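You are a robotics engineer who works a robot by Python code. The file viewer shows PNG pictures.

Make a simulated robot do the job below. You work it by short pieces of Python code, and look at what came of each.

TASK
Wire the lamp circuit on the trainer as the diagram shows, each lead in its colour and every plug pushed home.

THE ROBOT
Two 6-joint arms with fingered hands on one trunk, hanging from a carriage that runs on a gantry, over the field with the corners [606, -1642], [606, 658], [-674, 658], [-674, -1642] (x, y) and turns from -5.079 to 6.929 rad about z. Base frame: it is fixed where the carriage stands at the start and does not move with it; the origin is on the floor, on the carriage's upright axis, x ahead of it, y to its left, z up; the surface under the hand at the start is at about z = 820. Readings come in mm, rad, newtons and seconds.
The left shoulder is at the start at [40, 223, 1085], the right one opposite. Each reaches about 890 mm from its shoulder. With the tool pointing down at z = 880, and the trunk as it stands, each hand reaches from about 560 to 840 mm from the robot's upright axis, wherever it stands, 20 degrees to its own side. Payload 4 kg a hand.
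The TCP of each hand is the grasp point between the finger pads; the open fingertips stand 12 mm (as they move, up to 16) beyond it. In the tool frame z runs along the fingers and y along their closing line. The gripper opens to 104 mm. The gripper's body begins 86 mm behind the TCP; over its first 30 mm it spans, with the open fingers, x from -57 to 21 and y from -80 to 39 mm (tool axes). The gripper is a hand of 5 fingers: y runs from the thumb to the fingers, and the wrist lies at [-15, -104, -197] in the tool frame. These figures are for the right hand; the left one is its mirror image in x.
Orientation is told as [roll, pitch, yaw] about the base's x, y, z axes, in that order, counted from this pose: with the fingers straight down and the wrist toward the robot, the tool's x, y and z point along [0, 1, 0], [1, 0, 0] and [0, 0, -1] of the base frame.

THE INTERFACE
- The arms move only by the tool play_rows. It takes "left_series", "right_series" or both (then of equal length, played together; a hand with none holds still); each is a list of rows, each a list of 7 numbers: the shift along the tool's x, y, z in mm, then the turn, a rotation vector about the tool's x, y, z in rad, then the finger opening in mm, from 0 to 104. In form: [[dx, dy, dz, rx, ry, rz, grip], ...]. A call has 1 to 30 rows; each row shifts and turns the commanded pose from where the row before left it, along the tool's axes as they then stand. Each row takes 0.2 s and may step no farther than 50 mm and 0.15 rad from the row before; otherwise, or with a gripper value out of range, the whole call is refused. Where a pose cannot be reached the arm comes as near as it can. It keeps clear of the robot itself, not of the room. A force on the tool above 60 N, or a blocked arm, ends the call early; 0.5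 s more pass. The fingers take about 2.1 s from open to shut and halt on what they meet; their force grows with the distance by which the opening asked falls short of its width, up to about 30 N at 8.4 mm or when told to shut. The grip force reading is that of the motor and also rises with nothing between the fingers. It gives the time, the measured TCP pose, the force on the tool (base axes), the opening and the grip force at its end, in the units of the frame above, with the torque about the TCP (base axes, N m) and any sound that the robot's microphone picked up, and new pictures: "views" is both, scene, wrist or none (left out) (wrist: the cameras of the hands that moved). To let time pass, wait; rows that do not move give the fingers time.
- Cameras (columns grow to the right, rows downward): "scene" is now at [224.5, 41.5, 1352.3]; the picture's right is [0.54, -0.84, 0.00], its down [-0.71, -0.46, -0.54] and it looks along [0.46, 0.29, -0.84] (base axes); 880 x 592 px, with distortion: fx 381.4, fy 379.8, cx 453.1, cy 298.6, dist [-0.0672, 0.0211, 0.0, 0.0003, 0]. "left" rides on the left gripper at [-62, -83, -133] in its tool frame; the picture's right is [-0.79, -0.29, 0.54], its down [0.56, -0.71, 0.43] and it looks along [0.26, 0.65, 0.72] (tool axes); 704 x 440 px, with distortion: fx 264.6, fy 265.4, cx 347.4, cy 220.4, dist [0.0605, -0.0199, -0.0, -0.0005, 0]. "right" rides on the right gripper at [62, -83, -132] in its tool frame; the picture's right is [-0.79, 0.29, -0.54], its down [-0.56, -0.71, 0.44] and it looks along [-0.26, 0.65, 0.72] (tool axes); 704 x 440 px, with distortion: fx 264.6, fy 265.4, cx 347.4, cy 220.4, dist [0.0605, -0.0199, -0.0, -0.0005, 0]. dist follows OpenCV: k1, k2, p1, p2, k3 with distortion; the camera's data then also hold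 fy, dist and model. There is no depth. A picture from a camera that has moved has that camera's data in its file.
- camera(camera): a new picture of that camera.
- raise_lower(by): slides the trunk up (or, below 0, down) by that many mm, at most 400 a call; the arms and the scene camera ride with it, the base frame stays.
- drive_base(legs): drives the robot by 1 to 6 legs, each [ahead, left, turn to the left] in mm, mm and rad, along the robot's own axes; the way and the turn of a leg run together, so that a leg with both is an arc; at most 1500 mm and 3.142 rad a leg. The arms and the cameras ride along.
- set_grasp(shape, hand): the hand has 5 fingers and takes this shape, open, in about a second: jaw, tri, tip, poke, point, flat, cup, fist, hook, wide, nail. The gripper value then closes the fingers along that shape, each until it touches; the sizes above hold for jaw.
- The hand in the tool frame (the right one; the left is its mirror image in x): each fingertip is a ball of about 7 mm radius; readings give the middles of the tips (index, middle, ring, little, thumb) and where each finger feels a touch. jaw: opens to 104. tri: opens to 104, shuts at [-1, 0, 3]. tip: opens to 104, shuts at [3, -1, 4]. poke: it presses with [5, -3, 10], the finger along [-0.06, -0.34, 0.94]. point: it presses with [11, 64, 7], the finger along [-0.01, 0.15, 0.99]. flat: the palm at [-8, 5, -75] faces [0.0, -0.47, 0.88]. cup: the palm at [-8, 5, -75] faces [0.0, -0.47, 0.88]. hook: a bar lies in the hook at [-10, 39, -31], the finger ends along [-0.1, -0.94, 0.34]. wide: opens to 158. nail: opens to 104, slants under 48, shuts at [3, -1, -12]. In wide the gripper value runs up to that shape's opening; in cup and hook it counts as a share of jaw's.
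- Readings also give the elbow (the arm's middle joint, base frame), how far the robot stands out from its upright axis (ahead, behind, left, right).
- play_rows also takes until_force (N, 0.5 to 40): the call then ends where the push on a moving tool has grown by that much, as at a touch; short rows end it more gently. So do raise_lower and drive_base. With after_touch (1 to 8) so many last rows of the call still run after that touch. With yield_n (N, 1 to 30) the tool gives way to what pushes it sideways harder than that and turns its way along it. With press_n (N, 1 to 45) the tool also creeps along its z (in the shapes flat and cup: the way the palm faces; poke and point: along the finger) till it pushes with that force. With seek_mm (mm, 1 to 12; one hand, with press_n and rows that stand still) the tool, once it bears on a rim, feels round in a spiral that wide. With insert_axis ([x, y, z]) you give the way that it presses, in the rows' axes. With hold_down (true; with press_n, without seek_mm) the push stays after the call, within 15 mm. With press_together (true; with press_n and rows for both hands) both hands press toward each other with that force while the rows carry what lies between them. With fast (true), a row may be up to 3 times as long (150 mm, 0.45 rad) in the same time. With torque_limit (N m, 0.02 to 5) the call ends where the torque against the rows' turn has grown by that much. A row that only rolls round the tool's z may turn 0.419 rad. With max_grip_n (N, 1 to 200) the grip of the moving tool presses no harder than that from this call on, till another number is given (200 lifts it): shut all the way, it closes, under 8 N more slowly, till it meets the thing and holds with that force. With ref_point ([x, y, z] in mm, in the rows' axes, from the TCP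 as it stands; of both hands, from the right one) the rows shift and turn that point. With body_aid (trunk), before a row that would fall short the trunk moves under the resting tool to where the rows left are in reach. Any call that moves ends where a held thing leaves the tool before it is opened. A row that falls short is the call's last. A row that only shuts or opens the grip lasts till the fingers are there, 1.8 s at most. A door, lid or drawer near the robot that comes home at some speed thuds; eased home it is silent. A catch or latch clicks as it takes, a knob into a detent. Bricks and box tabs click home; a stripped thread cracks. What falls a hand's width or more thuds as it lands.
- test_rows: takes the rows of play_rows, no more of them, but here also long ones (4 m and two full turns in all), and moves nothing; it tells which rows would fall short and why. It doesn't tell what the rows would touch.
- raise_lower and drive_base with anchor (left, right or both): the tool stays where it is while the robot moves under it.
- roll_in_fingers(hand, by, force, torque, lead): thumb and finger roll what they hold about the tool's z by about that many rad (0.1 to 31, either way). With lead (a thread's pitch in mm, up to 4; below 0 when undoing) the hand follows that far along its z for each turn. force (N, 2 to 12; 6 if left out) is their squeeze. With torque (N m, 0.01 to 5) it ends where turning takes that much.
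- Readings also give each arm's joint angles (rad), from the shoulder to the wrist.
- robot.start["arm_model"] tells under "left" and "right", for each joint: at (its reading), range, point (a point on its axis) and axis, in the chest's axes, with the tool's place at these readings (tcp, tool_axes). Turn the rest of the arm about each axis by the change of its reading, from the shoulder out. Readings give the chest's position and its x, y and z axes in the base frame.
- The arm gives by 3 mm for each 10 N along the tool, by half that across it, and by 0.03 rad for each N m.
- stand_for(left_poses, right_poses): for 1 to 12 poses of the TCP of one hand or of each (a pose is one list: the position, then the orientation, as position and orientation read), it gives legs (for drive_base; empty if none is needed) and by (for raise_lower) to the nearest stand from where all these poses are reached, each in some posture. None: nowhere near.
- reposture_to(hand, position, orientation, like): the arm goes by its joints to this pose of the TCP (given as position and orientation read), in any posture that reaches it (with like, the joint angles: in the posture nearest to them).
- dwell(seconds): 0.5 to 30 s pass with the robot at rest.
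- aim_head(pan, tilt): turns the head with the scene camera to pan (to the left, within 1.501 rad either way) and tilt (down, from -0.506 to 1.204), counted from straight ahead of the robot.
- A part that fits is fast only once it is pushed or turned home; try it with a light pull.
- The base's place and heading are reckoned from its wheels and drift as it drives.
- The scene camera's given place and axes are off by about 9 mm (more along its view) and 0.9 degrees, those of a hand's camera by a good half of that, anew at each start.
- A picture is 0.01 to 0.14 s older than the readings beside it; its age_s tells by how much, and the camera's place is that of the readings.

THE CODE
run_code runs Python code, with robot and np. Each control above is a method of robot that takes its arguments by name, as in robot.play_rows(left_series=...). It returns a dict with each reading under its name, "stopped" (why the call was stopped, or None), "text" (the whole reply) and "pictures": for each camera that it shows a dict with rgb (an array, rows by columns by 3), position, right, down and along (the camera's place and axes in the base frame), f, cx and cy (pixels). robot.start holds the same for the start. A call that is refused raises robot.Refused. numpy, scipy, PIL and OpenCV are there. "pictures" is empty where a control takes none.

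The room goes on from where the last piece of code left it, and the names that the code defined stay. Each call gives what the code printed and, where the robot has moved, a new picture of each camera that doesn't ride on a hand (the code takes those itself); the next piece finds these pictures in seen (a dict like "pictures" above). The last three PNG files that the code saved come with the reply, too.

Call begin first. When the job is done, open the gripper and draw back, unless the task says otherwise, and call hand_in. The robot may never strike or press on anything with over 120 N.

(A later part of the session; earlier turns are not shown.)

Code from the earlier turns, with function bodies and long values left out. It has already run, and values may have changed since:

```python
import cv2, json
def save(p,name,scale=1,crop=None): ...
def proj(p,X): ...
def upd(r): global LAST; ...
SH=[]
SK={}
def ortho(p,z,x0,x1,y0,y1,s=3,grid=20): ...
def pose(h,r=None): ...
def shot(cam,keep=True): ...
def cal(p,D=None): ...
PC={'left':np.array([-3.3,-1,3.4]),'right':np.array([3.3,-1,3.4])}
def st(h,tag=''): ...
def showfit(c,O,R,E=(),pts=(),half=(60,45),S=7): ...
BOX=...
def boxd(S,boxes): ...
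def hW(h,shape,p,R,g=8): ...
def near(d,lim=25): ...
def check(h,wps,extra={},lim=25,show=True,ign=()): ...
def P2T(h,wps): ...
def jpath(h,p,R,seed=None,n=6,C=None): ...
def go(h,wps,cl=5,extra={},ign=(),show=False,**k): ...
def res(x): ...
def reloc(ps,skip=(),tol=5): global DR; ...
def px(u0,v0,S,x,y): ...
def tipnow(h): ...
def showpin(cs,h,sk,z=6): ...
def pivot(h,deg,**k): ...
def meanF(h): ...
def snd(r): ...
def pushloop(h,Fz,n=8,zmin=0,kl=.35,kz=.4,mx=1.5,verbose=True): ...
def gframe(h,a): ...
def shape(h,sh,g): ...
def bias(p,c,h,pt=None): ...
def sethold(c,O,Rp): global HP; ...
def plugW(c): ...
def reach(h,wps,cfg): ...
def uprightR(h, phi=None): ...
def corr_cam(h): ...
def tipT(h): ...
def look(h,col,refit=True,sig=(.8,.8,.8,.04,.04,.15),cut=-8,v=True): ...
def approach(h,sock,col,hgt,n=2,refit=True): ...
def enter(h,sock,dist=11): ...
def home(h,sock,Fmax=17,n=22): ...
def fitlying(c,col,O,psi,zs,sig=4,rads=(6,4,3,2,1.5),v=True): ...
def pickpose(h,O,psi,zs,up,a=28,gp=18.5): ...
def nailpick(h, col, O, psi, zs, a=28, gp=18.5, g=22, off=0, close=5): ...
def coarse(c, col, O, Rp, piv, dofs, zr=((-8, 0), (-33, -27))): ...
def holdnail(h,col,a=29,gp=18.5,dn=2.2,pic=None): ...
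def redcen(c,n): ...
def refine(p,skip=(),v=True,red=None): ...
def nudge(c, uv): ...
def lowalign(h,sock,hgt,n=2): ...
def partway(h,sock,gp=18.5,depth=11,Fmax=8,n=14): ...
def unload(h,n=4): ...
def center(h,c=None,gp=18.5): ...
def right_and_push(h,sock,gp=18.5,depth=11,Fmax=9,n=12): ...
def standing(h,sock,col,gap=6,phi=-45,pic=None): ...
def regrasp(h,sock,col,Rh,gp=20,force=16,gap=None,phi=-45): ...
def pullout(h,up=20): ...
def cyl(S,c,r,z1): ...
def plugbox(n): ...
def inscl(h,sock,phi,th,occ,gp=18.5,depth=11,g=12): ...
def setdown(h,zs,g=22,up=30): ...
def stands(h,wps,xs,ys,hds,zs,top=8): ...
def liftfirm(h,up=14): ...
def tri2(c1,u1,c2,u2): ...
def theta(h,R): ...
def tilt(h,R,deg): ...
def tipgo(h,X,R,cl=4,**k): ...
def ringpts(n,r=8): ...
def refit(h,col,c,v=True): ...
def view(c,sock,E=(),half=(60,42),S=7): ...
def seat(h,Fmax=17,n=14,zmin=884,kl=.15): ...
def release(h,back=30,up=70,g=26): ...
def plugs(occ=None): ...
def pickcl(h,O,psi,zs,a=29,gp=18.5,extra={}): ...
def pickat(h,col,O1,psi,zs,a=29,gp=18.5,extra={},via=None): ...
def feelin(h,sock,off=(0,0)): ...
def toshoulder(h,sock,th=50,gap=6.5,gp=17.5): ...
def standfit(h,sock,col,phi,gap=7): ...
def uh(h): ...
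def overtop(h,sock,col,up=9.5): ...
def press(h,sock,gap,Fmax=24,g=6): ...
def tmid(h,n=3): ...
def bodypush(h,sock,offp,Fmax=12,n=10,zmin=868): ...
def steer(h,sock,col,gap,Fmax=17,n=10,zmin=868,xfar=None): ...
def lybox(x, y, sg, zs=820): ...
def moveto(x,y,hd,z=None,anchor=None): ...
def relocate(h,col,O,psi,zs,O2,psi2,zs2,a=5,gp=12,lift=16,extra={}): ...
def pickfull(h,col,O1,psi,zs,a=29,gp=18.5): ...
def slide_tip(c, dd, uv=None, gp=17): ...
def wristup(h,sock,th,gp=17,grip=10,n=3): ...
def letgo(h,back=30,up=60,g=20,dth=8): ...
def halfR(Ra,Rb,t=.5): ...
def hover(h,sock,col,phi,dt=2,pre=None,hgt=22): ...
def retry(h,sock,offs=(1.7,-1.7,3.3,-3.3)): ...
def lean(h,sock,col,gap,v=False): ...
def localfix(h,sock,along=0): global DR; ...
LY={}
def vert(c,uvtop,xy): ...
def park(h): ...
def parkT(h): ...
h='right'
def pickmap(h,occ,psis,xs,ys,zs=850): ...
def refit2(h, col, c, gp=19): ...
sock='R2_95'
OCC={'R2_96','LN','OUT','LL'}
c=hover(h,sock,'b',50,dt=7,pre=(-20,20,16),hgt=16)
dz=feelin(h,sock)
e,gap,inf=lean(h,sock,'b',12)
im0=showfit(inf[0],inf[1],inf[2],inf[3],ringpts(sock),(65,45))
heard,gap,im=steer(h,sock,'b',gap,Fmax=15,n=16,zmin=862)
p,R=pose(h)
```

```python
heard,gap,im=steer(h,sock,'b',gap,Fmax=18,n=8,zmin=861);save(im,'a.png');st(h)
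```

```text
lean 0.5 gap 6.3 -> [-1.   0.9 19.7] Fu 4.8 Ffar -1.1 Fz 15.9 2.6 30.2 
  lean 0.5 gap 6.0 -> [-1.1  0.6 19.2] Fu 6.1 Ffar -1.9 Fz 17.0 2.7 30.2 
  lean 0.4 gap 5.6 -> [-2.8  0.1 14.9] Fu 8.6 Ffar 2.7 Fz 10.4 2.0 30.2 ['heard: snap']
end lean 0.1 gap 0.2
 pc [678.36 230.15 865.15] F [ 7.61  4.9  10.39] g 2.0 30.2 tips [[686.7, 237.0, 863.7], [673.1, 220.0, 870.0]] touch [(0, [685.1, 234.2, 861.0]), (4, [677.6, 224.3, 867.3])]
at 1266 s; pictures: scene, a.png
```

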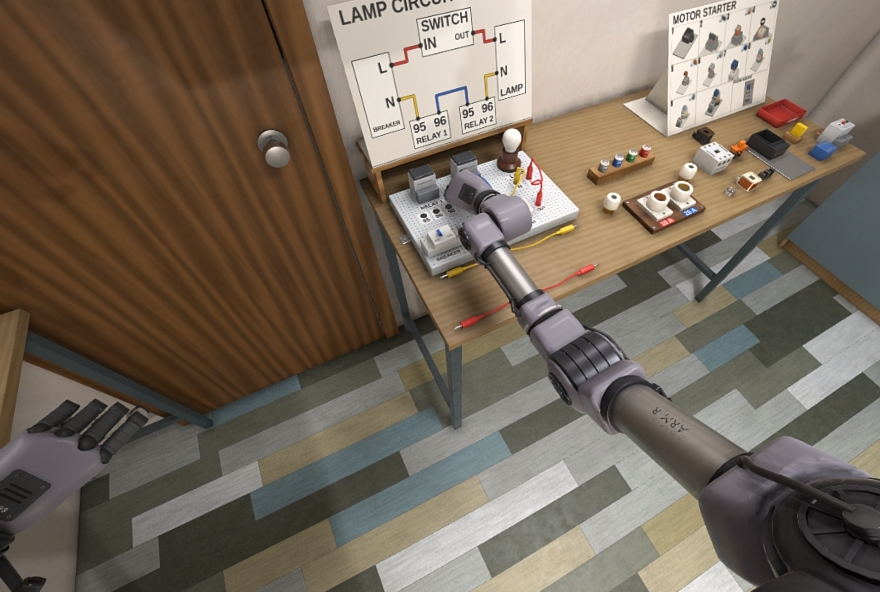

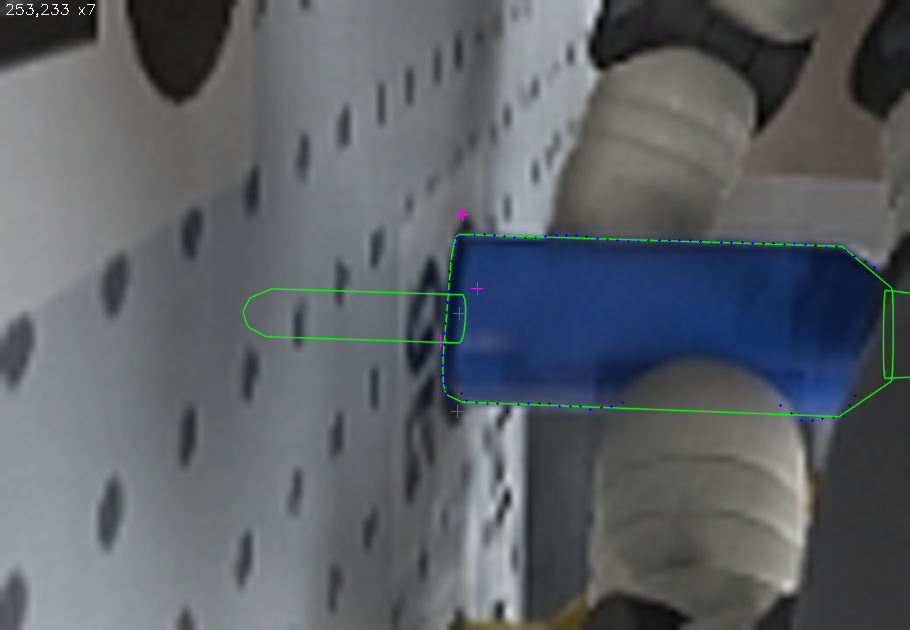

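```python
letgo(h,back=26,up=60,dth=8);OCC|={'R2_95'}
go(h,P2T(h,[((620,265,985),tilt(h,pose(h)[1],18))]),cl=10,extra=plugs())
upd(robot.dwell(seconds=.5));a=shot(h);save(a,'a.png',2);c=refine(a,OCC|{'L'});save(ortho(c,856,530,720,150,350,s=4),'o.png')
```

```text
open pc [676.09 231.55 865.42] F [-0.33  0.33  0.03] g 20.9 0.0 tips [[687.4, 244.8, 866.4], [665.1, 217.8, 865.6]] touch None  
1 pc [673.01 233.19 864.92] F [ 0.27  0.28 -0.08] g 20.9 0.0 tips [[684.3, 246.5, 865.8], [662.0, 219.5, 865.2]] touch None  
away [] pc [655.29 247.76 939.26] F [ 0.2  0.7 -0.8] g 20.9 0.1 tips [[666.7, 261.0, 940.1], [644.3, 234.0, 939.5]] touch None  
right 6 sockets; shift [0.56 1.23 0.81] [ 4.   0.5 -2.5] err 0.18
at 1281 s; pictures: scene, a.png, o.png
```

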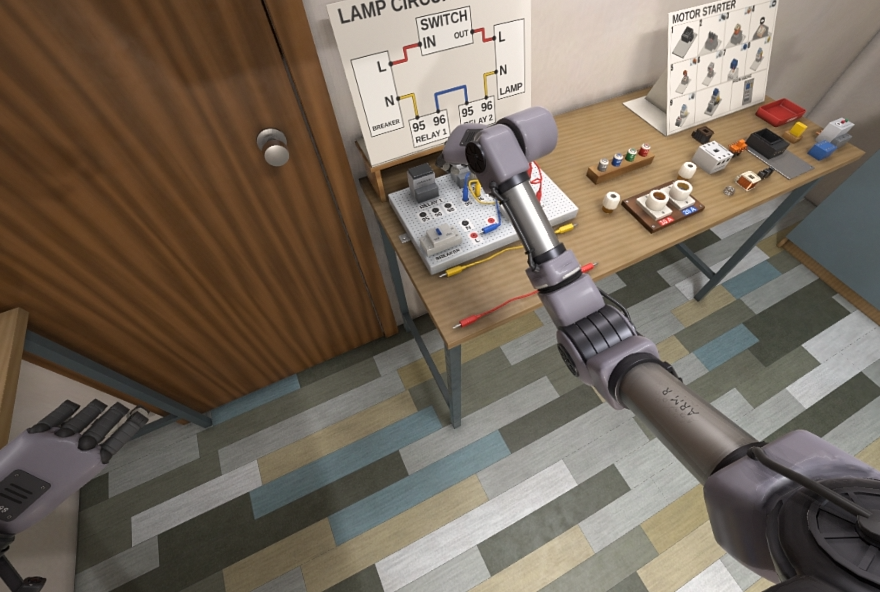

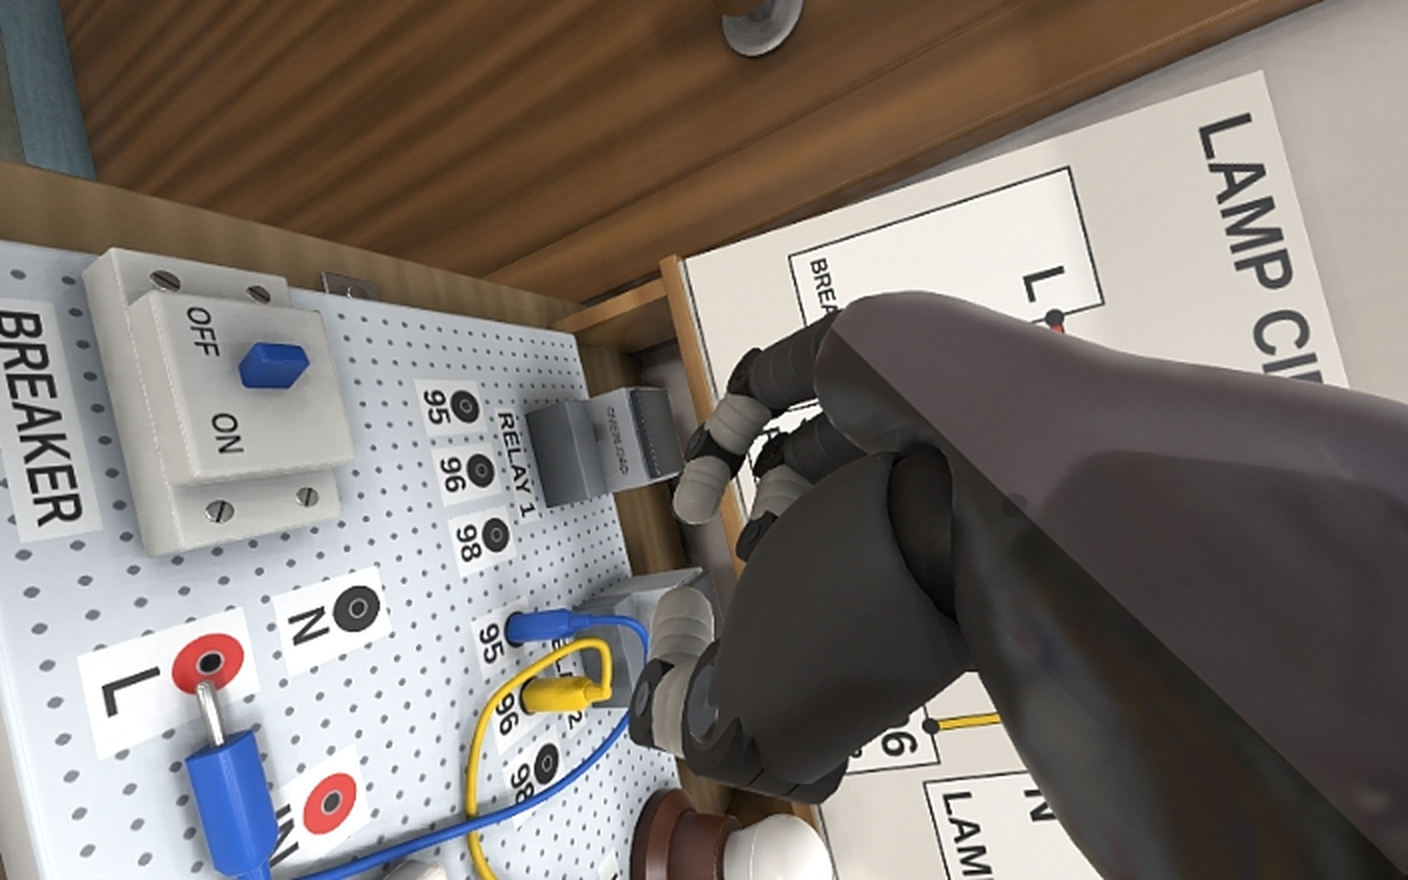

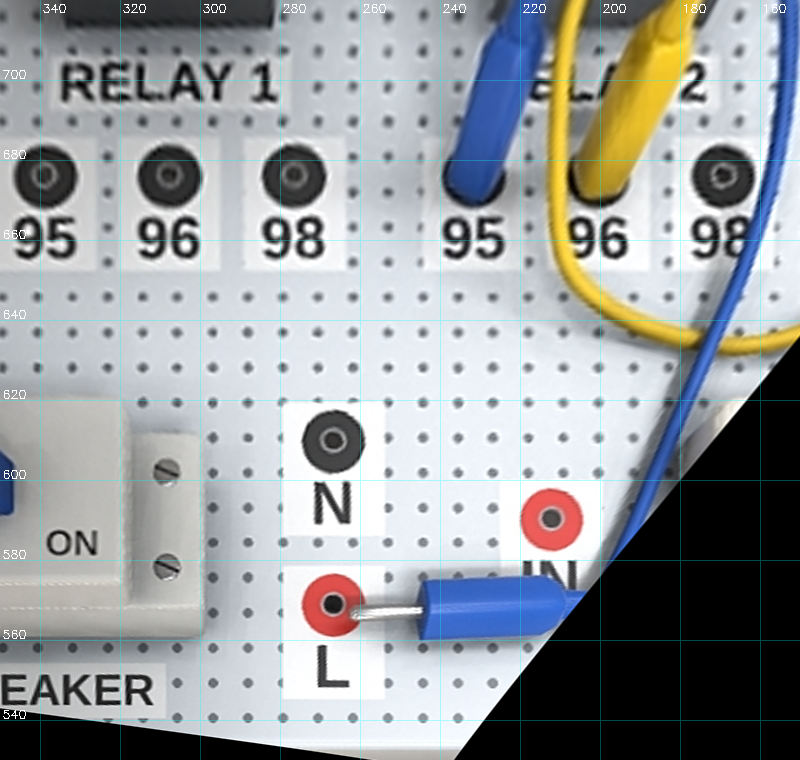

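```python
import inspect
import types
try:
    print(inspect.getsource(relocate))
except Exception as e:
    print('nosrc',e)
import dis
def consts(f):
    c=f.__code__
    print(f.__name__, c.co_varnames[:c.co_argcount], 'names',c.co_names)
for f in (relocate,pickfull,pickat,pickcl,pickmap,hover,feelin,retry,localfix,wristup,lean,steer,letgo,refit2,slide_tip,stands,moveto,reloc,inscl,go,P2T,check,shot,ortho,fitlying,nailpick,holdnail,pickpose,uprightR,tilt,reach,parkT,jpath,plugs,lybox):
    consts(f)
c=shot('scene'); save(c,'s.png',scale=1.5)
print(BOX); print(LY); print(SK); print(OCC)
```

```text
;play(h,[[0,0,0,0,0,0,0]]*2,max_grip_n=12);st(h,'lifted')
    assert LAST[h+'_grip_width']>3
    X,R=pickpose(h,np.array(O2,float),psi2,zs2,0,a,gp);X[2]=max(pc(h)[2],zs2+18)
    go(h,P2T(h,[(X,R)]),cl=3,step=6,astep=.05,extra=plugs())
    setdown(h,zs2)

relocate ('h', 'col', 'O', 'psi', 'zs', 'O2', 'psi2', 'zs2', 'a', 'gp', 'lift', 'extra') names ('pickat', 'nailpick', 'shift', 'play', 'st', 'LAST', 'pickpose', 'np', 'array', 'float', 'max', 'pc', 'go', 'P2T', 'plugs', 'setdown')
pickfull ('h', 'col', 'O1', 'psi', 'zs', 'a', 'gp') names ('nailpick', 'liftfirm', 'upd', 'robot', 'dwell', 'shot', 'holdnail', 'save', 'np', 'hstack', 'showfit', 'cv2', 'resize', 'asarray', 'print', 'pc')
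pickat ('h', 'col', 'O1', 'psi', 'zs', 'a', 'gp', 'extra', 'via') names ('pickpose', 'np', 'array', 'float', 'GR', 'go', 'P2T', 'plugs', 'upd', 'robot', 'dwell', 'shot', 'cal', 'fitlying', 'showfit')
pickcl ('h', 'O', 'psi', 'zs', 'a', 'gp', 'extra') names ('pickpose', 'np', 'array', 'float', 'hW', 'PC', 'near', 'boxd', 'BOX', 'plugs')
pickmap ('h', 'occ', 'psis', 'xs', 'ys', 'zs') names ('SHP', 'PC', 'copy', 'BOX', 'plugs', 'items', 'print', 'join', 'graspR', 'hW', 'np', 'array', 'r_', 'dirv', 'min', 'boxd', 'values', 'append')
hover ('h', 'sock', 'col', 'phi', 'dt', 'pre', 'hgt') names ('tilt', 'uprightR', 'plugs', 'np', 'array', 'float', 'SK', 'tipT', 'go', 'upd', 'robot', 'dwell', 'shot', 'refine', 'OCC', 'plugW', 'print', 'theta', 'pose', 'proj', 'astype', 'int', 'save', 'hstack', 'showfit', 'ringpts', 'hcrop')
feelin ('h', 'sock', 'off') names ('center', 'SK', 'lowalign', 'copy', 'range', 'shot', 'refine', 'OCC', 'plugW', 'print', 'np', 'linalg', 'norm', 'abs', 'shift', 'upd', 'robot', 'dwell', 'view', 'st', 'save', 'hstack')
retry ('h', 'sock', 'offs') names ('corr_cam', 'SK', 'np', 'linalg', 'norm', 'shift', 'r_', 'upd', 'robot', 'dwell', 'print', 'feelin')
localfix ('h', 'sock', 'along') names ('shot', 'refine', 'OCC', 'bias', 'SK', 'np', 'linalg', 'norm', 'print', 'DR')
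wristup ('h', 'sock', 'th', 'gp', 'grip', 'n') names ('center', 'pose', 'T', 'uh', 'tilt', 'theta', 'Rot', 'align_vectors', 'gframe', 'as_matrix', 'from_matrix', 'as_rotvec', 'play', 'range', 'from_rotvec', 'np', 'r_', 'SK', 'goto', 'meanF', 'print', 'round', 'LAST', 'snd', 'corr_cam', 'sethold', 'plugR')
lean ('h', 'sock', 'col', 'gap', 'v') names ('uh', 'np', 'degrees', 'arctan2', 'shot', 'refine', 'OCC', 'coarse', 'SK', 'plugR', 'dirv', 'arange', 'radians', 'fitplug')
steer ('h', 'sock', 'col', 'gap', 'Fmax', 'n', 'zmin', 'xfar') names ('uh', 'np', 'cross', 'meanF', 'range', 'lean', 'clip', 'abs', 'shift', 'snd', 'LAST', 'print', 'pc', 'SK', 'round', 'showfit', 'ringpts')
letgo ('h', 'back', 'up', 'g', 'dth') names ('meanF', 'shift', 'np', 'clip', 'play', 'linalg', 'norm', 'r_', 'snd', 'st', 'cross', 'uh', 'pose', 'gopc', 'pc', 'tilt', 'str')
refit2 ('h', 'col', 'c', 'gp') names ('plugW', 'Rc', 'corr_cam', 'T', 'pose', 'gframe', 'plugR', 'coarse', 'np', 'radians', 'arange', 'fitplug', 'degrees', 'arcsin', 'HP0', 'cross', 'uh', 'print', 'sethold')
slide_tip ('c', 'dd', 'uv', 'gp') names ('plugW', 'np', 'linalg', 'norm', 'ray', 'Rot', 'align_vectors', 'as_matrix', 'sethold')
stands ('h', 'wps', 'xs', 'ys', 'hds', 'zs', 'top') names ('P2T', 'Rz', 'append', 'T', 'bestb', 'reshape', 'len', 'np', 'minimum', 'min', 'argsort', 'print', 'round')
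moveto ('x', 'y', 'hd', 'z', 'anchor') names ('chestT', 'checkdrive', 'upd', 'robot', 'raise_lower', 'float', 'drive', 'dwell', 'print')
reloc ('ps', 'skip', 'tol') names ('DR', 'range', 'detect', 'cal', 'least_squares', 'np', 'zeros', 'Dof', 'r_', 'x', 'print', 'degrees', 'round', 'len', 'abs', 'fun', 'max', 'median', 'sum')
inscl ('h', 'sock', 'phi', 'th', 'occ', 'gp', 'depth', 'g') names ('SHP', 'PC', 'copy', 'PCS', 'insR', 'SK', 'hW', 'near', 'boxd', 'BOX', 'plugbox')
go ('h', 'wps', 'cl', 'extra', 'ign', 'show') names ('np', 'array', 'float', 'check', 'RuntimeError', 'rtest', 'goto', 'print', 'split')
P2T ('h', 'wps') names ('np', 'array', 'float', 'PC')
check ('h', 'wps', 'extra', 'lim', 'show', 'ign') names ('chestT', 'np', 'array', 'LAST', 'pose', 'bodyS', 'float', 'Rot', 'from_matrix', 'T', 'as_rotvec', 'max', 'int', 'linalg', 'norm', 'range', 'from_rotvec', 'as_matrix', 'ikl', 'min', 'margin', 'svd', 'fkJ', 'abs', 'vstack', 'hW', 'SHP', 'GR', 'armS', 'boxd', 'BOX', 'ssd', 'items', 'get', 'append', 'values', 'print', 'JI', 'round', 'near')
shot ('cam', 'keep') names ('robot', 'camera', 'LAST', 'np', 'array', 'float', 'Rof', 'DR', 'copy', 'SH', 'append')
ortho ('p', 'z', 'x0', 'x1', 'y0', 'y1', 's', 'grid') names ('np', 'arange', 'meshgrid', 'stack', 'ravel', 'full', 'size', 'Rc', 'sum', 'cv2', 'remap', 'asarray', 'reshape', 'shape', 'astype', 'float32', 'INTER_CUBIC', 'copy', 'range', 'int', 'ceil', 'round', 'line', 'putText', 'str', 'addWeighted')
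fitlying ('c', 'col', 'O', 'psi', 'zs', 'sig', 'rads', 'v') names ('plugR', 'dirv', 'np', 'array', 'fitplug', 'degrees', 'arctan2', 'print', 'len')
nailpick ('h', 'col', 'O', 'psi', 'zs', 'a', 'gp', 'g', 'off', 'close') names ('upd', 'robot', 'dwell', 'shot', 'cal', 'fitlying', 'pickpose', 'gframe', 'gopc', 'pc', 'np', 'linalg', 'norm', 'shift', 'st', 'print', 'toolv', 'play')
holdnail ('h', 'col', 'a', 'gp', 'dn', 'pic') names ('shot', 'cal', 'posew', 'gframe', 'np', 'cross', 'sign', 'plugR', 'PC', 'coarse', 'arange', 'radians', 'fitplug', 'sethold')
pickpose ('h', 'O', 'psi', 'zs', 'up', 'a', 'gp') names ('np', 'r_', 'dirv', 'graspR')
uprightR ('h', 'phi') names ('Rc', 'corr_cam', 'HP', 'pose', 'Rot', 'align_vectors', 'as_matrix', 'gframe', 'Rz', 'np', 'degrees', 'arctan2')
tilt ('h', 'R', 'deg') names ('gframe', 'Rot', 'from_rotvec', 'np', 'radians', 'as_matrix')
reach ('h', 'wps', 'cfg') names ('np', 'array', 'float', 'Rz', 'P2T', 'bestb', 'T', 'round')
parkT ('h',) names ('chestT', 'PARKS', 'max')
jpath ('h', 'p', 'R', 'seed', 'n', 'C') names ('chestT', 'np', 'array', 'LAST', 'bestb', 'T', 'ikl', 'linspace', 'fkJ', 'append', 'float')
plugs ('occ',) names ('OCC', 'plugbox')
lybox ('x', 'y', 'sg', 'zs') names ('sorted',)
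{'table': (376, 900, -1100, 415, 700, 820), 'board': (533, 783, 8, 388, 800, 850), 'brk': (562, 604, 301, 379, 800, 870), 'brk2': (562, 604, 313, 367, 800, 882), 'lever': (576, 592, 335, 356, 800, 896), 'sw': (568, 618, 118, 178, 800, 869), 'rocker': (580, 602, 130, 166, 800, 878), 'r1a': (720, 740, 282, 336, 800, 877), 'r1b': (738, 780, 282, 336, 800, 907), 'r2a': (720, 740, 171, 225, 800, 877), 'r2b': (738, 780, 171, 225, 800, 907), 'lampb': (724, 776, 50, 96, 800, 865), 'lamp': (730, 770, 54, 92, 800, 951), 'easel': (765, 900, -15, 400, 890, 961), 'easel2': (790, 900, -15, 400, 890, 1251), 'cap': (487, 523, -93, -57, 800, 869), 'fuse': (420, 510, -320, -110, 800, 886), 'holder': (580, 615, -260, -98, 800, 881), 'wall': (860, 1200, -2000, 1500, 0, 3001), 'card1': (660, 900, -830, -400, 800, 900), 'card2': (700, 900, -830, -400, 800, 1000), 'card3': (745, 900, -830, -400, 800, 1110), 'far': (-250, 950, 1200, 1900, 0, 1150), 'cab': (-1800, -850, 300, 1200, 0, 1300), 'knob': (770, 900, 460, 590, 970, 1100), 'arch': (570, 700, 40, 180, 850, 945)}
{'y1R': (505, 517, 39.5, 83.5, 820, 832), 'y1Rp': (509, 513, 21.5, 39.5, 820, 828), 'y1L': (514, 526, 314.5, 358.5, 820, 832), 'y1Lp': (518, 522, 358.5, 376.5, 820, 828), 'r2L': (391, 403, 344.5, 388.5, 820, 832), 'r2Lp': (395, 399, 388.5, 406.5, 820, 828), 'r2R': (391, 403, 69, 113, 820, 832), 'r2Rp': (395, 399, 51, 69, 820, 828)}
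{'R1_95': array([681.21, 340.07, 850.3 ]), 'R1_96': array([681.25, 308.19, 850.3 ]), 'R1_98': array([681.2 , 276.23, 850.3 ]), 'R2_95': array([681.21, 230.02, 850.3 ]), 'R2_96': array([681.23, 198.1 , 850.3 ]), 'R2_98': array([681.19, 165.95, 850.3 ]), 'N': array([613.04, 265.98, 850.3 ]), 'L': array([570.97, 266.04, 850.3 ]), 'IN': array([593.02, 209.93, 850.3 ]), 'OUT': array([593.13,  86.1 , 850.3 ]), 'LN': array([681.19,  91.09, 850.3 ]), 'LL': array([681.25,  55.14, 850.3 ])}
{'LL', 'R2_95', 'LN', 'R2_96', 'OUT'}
at 1281 s; pictures: s.png
```

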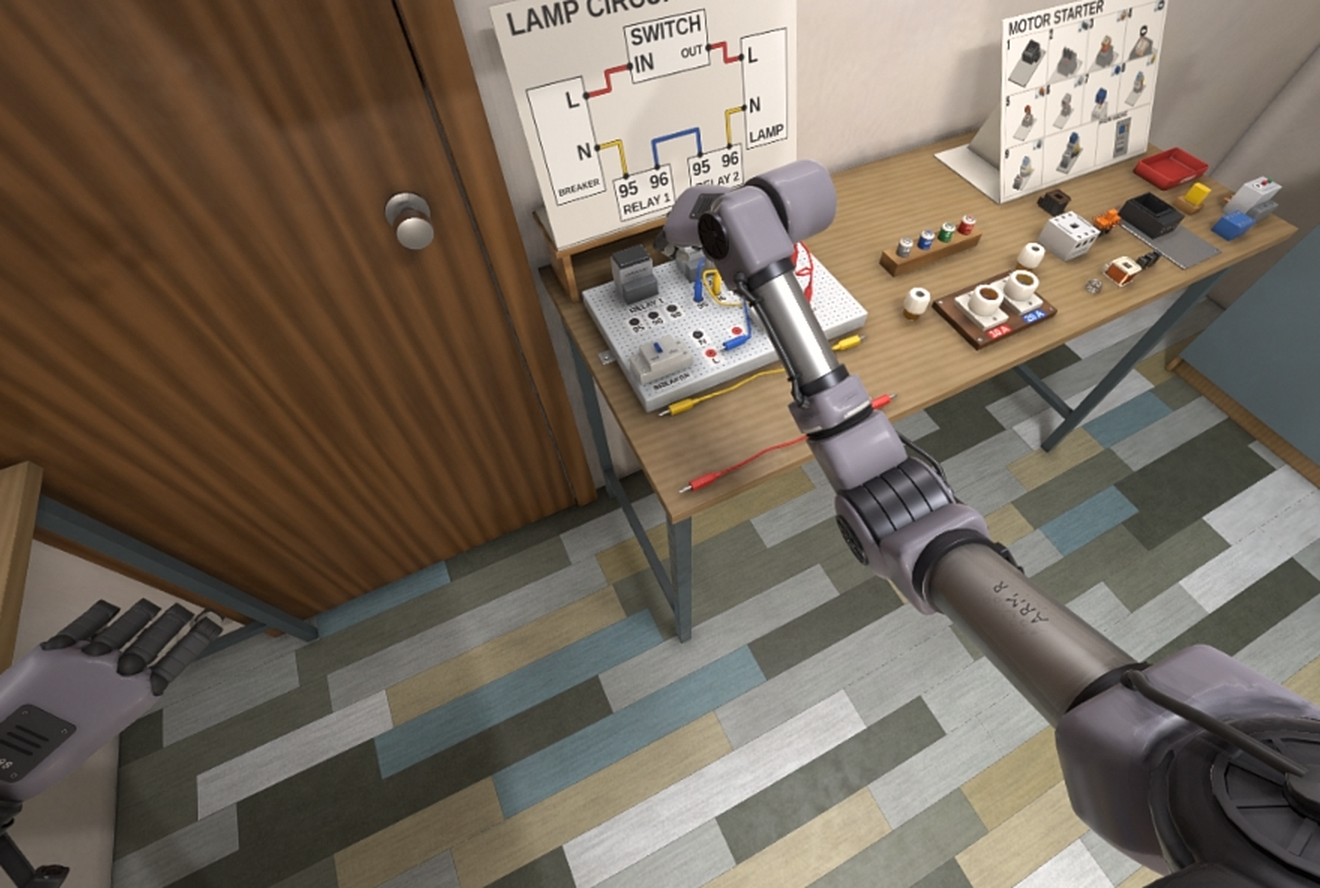

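```python
h='right'
c=shot('right'); cs=shot('scene')
try: reloc([cs,c],OCC)
except Exception as e: print(e)
save(c,'r.png',scale=2)
o=ortho(cal(c),856,520,740,140,380,s=4); 
from PIL import Image
Image.fromarray(o).save('o.png')
st(h)
for a in (0,5,10,15,20,29):
    for gp in (10,14,18.5):
        print(a,gp,pickcl(h,[568,245,856],92,850,a,gp))
```

```text
drift [ 0.94 -1.62] 0.1 [6, 7] res 0.51 0.26
 pc [620.73 261.92 983.75] F [-0.03 -0.44 -0.27] g 20.9 0.2 tips [[632.3, 275.0, 984.4], [609.9, 248.1, 983.8]] touch None  
0 10 {'arch': -10, 'board': -1, 'sw': 12, 'rocker': 13}
0 14 {'arch': -14, 'board': -1, 'rocker': 10, 'sw': 12}
0 18.5 {'arch': -16, 'board': -1, 'rocker': 7, 'sw': 9}
5 10 {'arch': -16, 'board': -1, 'sw': 7, 'rocker': 8}
5 14 {'arch': -17, 'board': -1, 'rocker': 5, 'sw': 7}
5 18.5 {'arch': -22, 'board': -1, 'rocker': 2, 'sw': 6}
10 10 {'arch': -19, 'board': 0, 'sw': 2, 'rocker': 5}
10 14 {'arch': -23, 'board': 0, 'rocker': 1, 'sw': 2}
10 18.5 {'arch': -24, 'rocker': -2, 'board': 0, 'sw': 2}
15 10 {'arch': -24, 'sw': -3, 'board': 0, 'rocker': 3}
15 14 {'arch': -24, 'sw': -3, 'board': 0, 'rocker': 0}
15 18.5 {'arch': -24, 'rocker': -3, 'sw': -3, 'board': 0}
20 10 {'arch': -24, 'sw': -8, 'rocker': -2, 'board': 0}
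20 14 {'arch': -24, 'sw': -8, 'rocker': -3, 'board': 0}
20 18.5 {'arch': -24, 'sw': -8, 'rocker': -3, 'board': 0}
29 10 {'arch': -24, 'sw': -13, 'rocker': -4, 'board': 0}
29 14 {'arch': -25, 'sw': -15, 'rocker': -5, 'board': 0}
29 18.5 {'arch': -29, 'sw': -15, 'rocker': -5, 'board': 0}
at 1281 s; pictures: r.png, o.png
```

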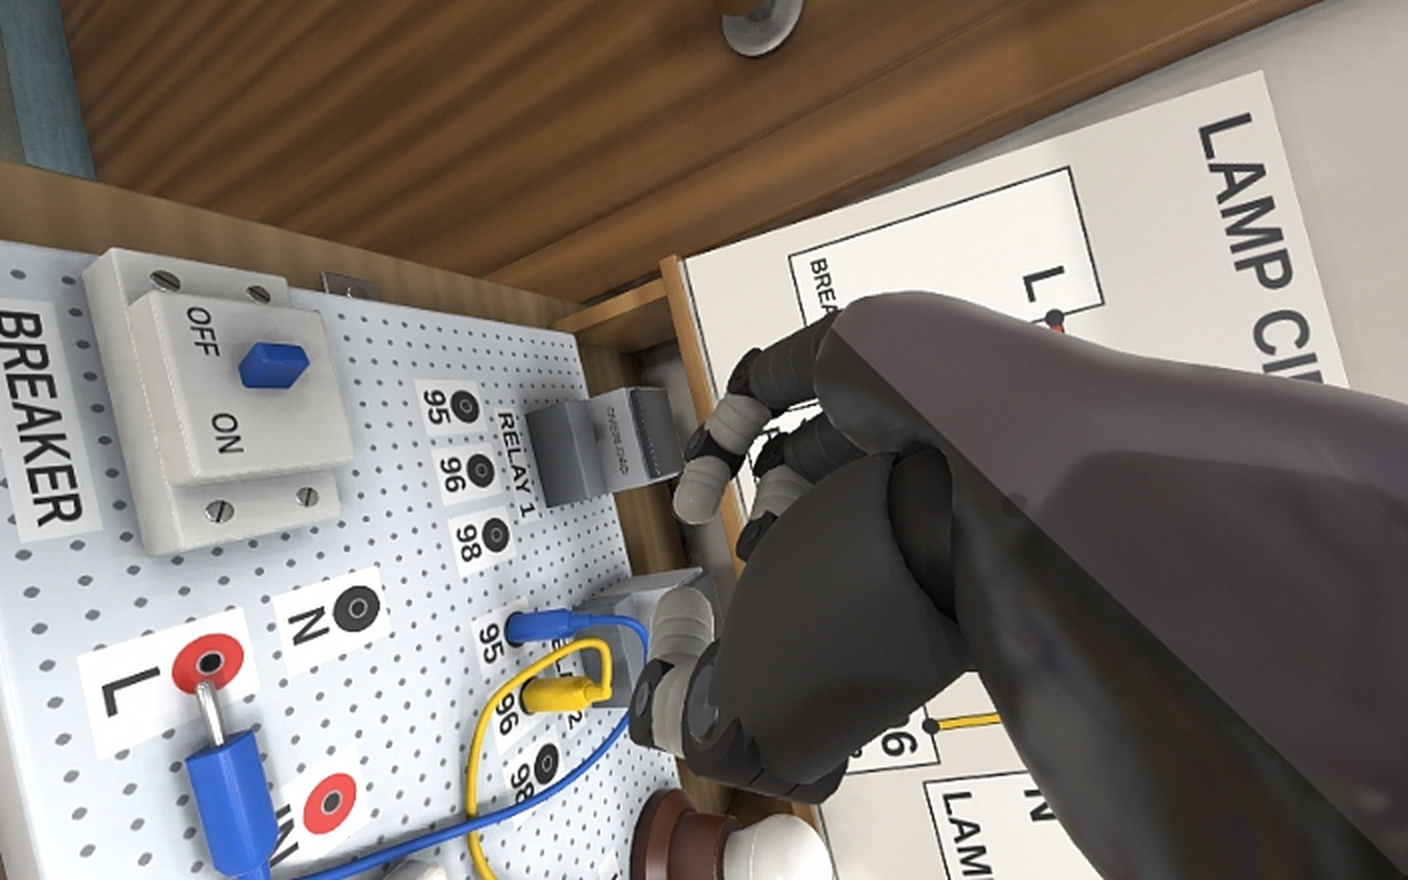

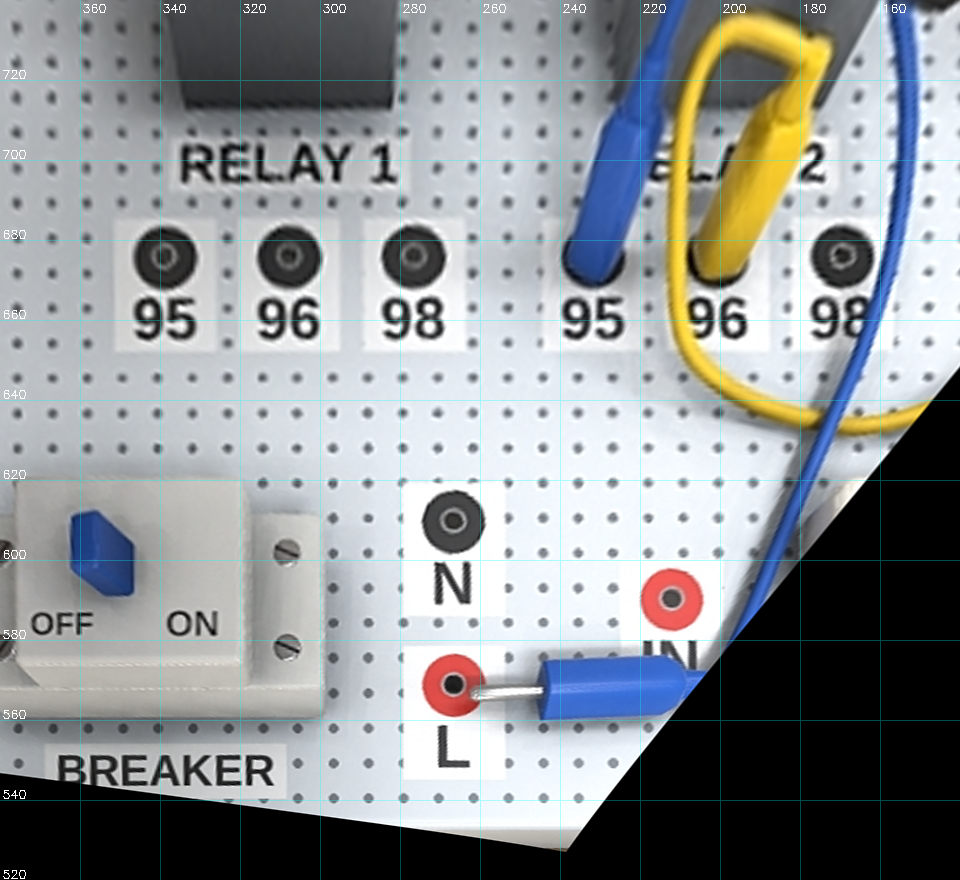

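```python
X,R=pickpose(h,np.array([568,245,856.]),92,850,0,0,10)
print(X,np.round(R,2),PC)
S=hW(h,'nail',X-R@PC[h] if isinstance(PC,dict) else X-R@PC,R,22)
print(S.shape)
m=(S[:,1]-S[:,3]<185)&(S[:,2]-S[:,3]<950)
print(np.round(S[m],0))
save(cs,'s.png',scale=5,crop=(420,140,600,280))
```

```text
[568.35 235.01 857.  ] [[ 0.19  0.98  0.03]
 [ 0.98 -0.19  0.  ]
 [ 0.01  0.03 -1.  ]] {'left': array([ -3.8,  -1.3, -12.4]), 'right': array([  3.8,  -1.3, -12.4])}
(65, 4)
[[549. 192. 906.   7.]
 [552. 190. 901.   7.]
 [555. 189. 896.   8.]
 [558. 188. 891.   8.]
 [563. 186. 891.   8.]
 [569. 185. 890.   9.]
 [574. 183. 890.   9.]
 [574. 182. 903.  10.]
 [575. 182. 916.  10.]
 [575. 181. 929.  11.]
 [578. 188. 927.  15.]
 [553. 193. 939.  17.]
 [529. 197. 951.  19.]
 [506. 202. 964.  20.]]
at 1281 s; pictures: s.png
```

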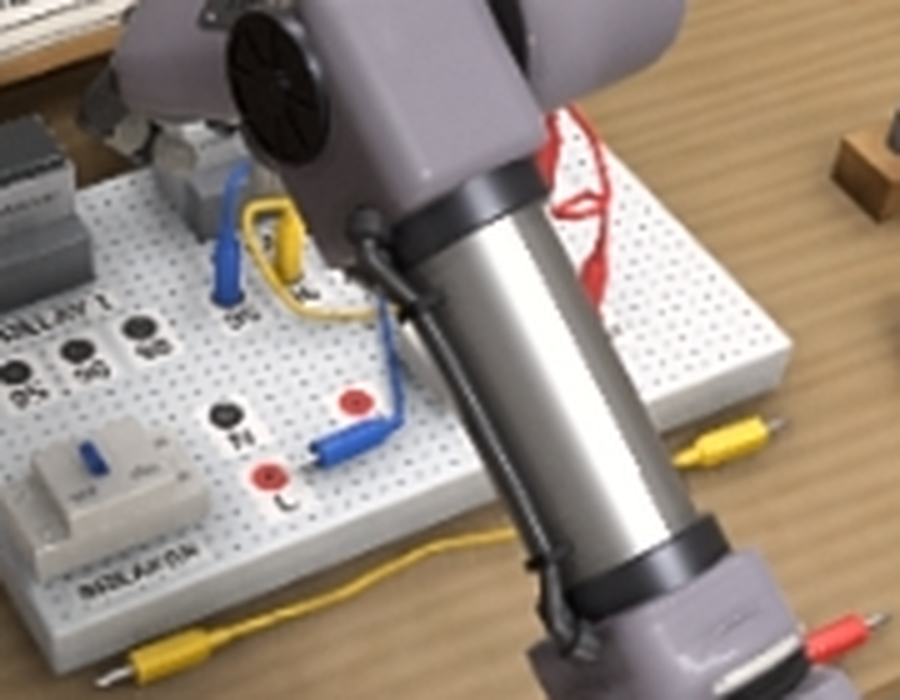

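```python
print(len(SH))
sel=[]
for i in range(len(SH)-1,max(0,len(SH)-80),-1):
    p=SH[i]
    if np.asarray(p['rgb']).shape[1]==880: sel.append(i)
print(sel)
ims=[]
for i in sel[2:8]:
    p=SH[i]
    uv=proj(cal(p),np.array([630,130,880.]))
    u,v=np.array(uv).ravel().astype(int)
    im=np.asarray(p['rgb'])
    im=cv2.copyMakeBorder(im,100,100,100,100,0)[v+100-55:v+100+55,u+100-70:u+100+70]
    ims.append(cv2.resize(im,None,fx=4,fy=4,interpolation=cv2.INTER_CUBIC))
while len(ims)<6: ims.append(ims[0]*0)
Image.fromarray(np.vstack([np.hstack(ims[:3]),np.hstack(ims[3:])])).save('m.png')
```

```text
351
[350, 348, 318, 312, 310, 307, 302, 296, 293, 292, 291]
at 1281 s; pictures: m.png
```

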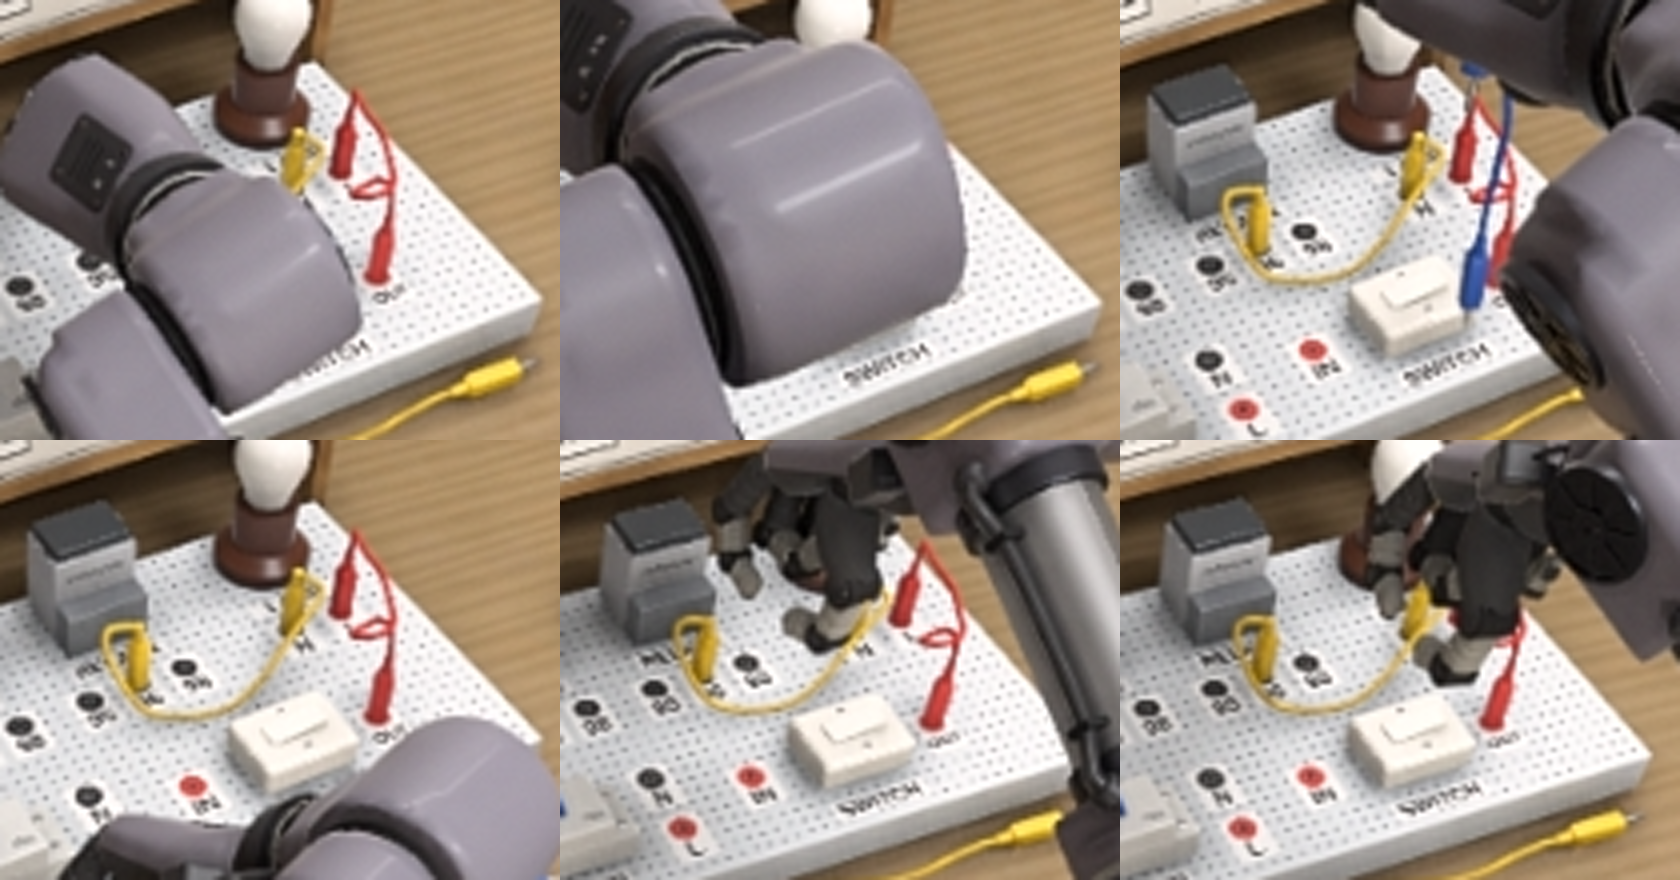

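```python
for i in range(270,320):
    p=SH[i]; print(i,np.asarray(p['rgb']).shape[1],np.round(p['position']),end=' | ')
```

```text
270 704 [531.  16. 879.] | 271 704 [532.  13. 880.] | 272 704 [534.  12. 870.] | 273 704 [534.  12. 870.] | 274 704 [530.  13. 893.] | 275 704 [531.  13. 892.] | 276 704 [531.  13. 893.] | 277 704 [531.  14. 892.] | 278 704 [530.  15. 889.] | 279 704 [531.  15. 888.] | 280 704 [531.  16. 887.] | 281 704 [532.  15. 887.] | 282 704 [532.  15. 887.] | 283 704 [532.  16. 887.] | 284 704 [530.  15. 886.] | 285 704 [532.  16. 883.] | 286 704 [530.  15. 884.] | 287 704 [530.  16. 880.] | 288 704 [529.  15. 878.] | 289 704 [489. -56. 960.] | 290 704 [ 405.   72. 1189.] | 291 880 [ 161. -439. 1508.] | 292 880 [ 120. -400. 1529.] | 293 880 [  70.  624. 1508.] | 294 704 [ 355.  478. 1005.] | 295 704 [ 467.  259. 1143.] | 296 880 [  70.  624. 1508.] | 297 704 [480. 297. 981.] | 298 704 [ 510.  237. 1029.] | 299 704 [ 516.  337. 1052.] | 300 704 [ 587.  365. 1068.] | 301 704 [ 518.  250. 1104.] | 302 880 [  70.  624. 1508.] | 303 704 [382. 383. 995.] | 304 704 [382. 383. 995.] | 305 704 [382. 383. 995.] | 306 704 [386. 373. 981.] | 307 880 [  82.  552. 1483.] | 308 704 [ 389.  353. 1040.] | 309 704 [ 348.  267. 1128.] | 310 880 [  82.  552. 1483.] | 311 704 [ 378.  392. 1115.] | 312 880 [  82.  552. 1483.] | 313 704 [ 379.  389. 1085.] | 314 704 [ 393.  373. 1070.] | 315 704 [ 412.  346. 1035.] | 316 704 [436. 320. 990.] | 317 704 [484. 308. 960.] | 318 880 [  82.  552. 1483.] | 319 704 [531. 266. 892.] |
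at 1281 s; pictures: none, as the robot has not moved
```

```python
ims=[];offs=[]
for i in (292,307):
    p=SH[i]
    u,v=np.array(proj(cal(p),np.array([630,100,890.]))).ravel().astype(int)
    im=np.asarray(p['rgb'])[v-45:v+45,u-55:u+55]; offs.append((u-55,v-45))
    ims.append(cv2.resize(im,None,fx=7,fy=7,interpolation=cv2.INTER_CUBIC))
Image.fromarray(np.hstack(ims)).save('m.png');print(offs)
```

```text
[(np.int64(583), np.int64(280)), (np.int64(470), np.int64(136))]
at 1281 s; pictures: m.png
```

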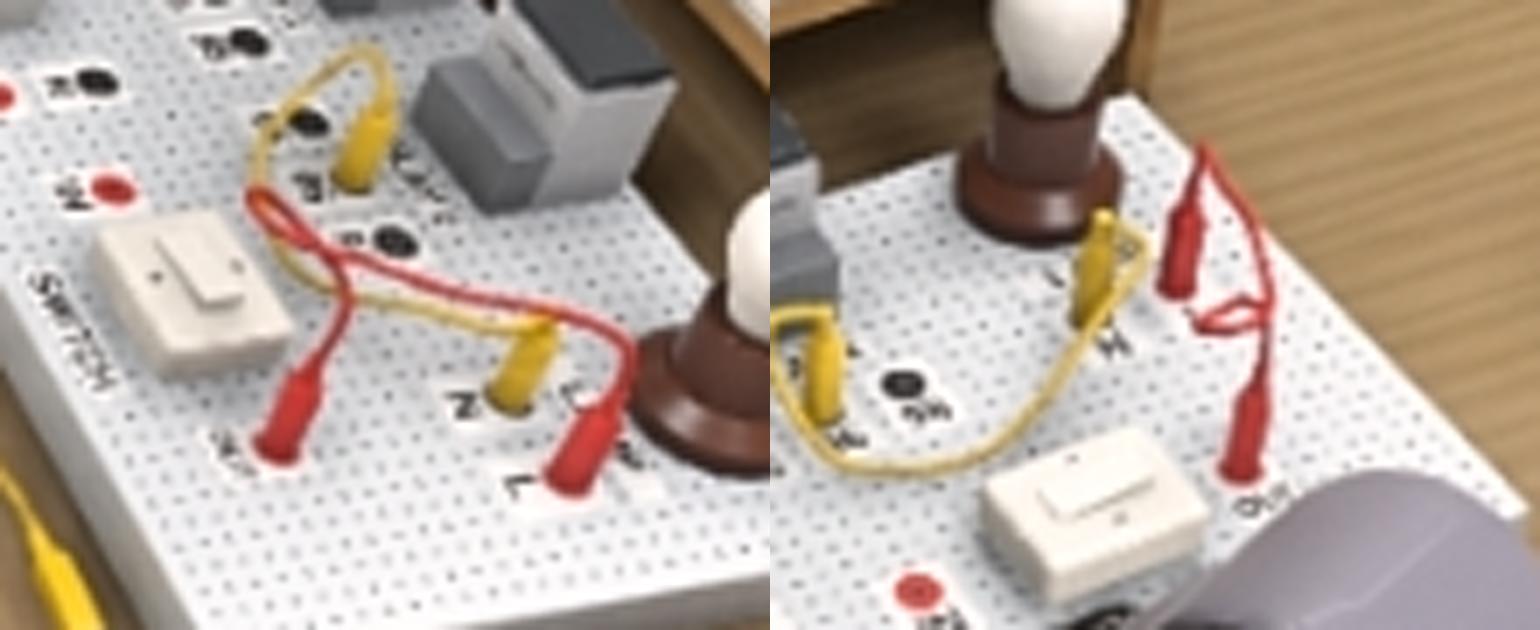

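```python
c1=cal(SH[292]);c2=cal(SH[307])
def U(o,x,y): return np.array([o[0]+x/7-0.5+0.07,o[1]+y/7-0.5+0.07])
print(tri2(c1,U(offs[0],252,192),c2,U(offs[1],1197-770,325)))
print(tri2(c1,U(offs[0],335,258),c2,U(offs[1],1265-770,315)))
print(tri2(c1,U(offs[0],277,447),c2,U(offs[1],1240-770,472)))
```

```text
(array([579.61, 125.62, 935.68]), np.float64(2.6449042118417077))
(array([588.96,  95.89, 928.48]), np.float64(9.841879103592442))
(array([592.09,  86.25, 850.95]), np.float64(2.280207763028133))
at 1281 s; pictures: none, as the robot has not moved
```

```python
BOX['arch']=(570,700,40,137,850,945)
for O2,p2 in (([571,274,856],120),([575,275,856],105),([580,280,856],110),([590,280,856],120),([585,282,856],100),([600,280,856],130)):
    print(O2,p2,pickcl(h,O2,p2,850,29,18.5),pickcl(h,O2,p2,850,3,11))
for phi in (50,60,70,80,90,100):
    print(phi,[inscl(h,'R1_96',phi,th,OCC,18.5,d,14) for th,d in ((30,3),(36,18))])
```

```text
[571, 274, 856] 120 {'board': 0, 'arch': 1, 'sw': 12, 'rocker': 18} {'board': -1, 'brk': 14}
[575, 275, 856] 105 {'board': 0, 'sw': 5, 'rocker': 10, 'arch': 17} {'board': -1}
[580, 280, 856] 110 {'board': 0, 'sw': 10, 'arch': 13, 'rocker': 19} {'board': -1, 'brk': 18}
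[590, 280, 856] 120 {'board': 0, 'arch': 0, 'pR2_96': 15, 'pR2_95': 18, 'sw': 18} {'board': -1, 'brk': 17}
[585, 282, 856] 100 {'board': 0, 'sw': 8, 'rocker': 13} {'board': -1, 'brk': 21}
[600, 280, 856] 130 {'pR2_96': -5, 'pR2_95': -4, 'arch': -2, 'board': 0} {'board': -1, 'brk': 18, 'pR2_95': 19}
50 [{'lever': 7, 'board': 11, 'brk2': 12, 'r1a': 13}, {'lever': 2, 'brk2': 6, 'board': 9, 'r1a': 10, 'brk': 15}]
60 [{'lever': 8, 'brk2': 12, 'board': 13, 'r1a': 18}, {'lever': 4, 'brk2': 6, 'board': 9, 'r1a': 15, 'brk': 15}]
70 [{'board': 13, 'lever': 14, 'brk2': 15}, {'board': 9, 'brk2': 10, 'lever': 12, 'brk': 16}]
80 [{'board': 9, 'lever': 18}, {'board': 9, 'brk2': 15, 'lever': 16}]
90 [{'board': 4}, {'board': 5, 'brk2': 17}]
100 [{'arch': 0, 'board': 3, 'sw': 13, 'pR2_95': 17}, {'arch': -2, 'board': 4, 'sw': 13, 'pR2_95': 16}]
at 1281 s; pictures: none, as the robot has not moved
```

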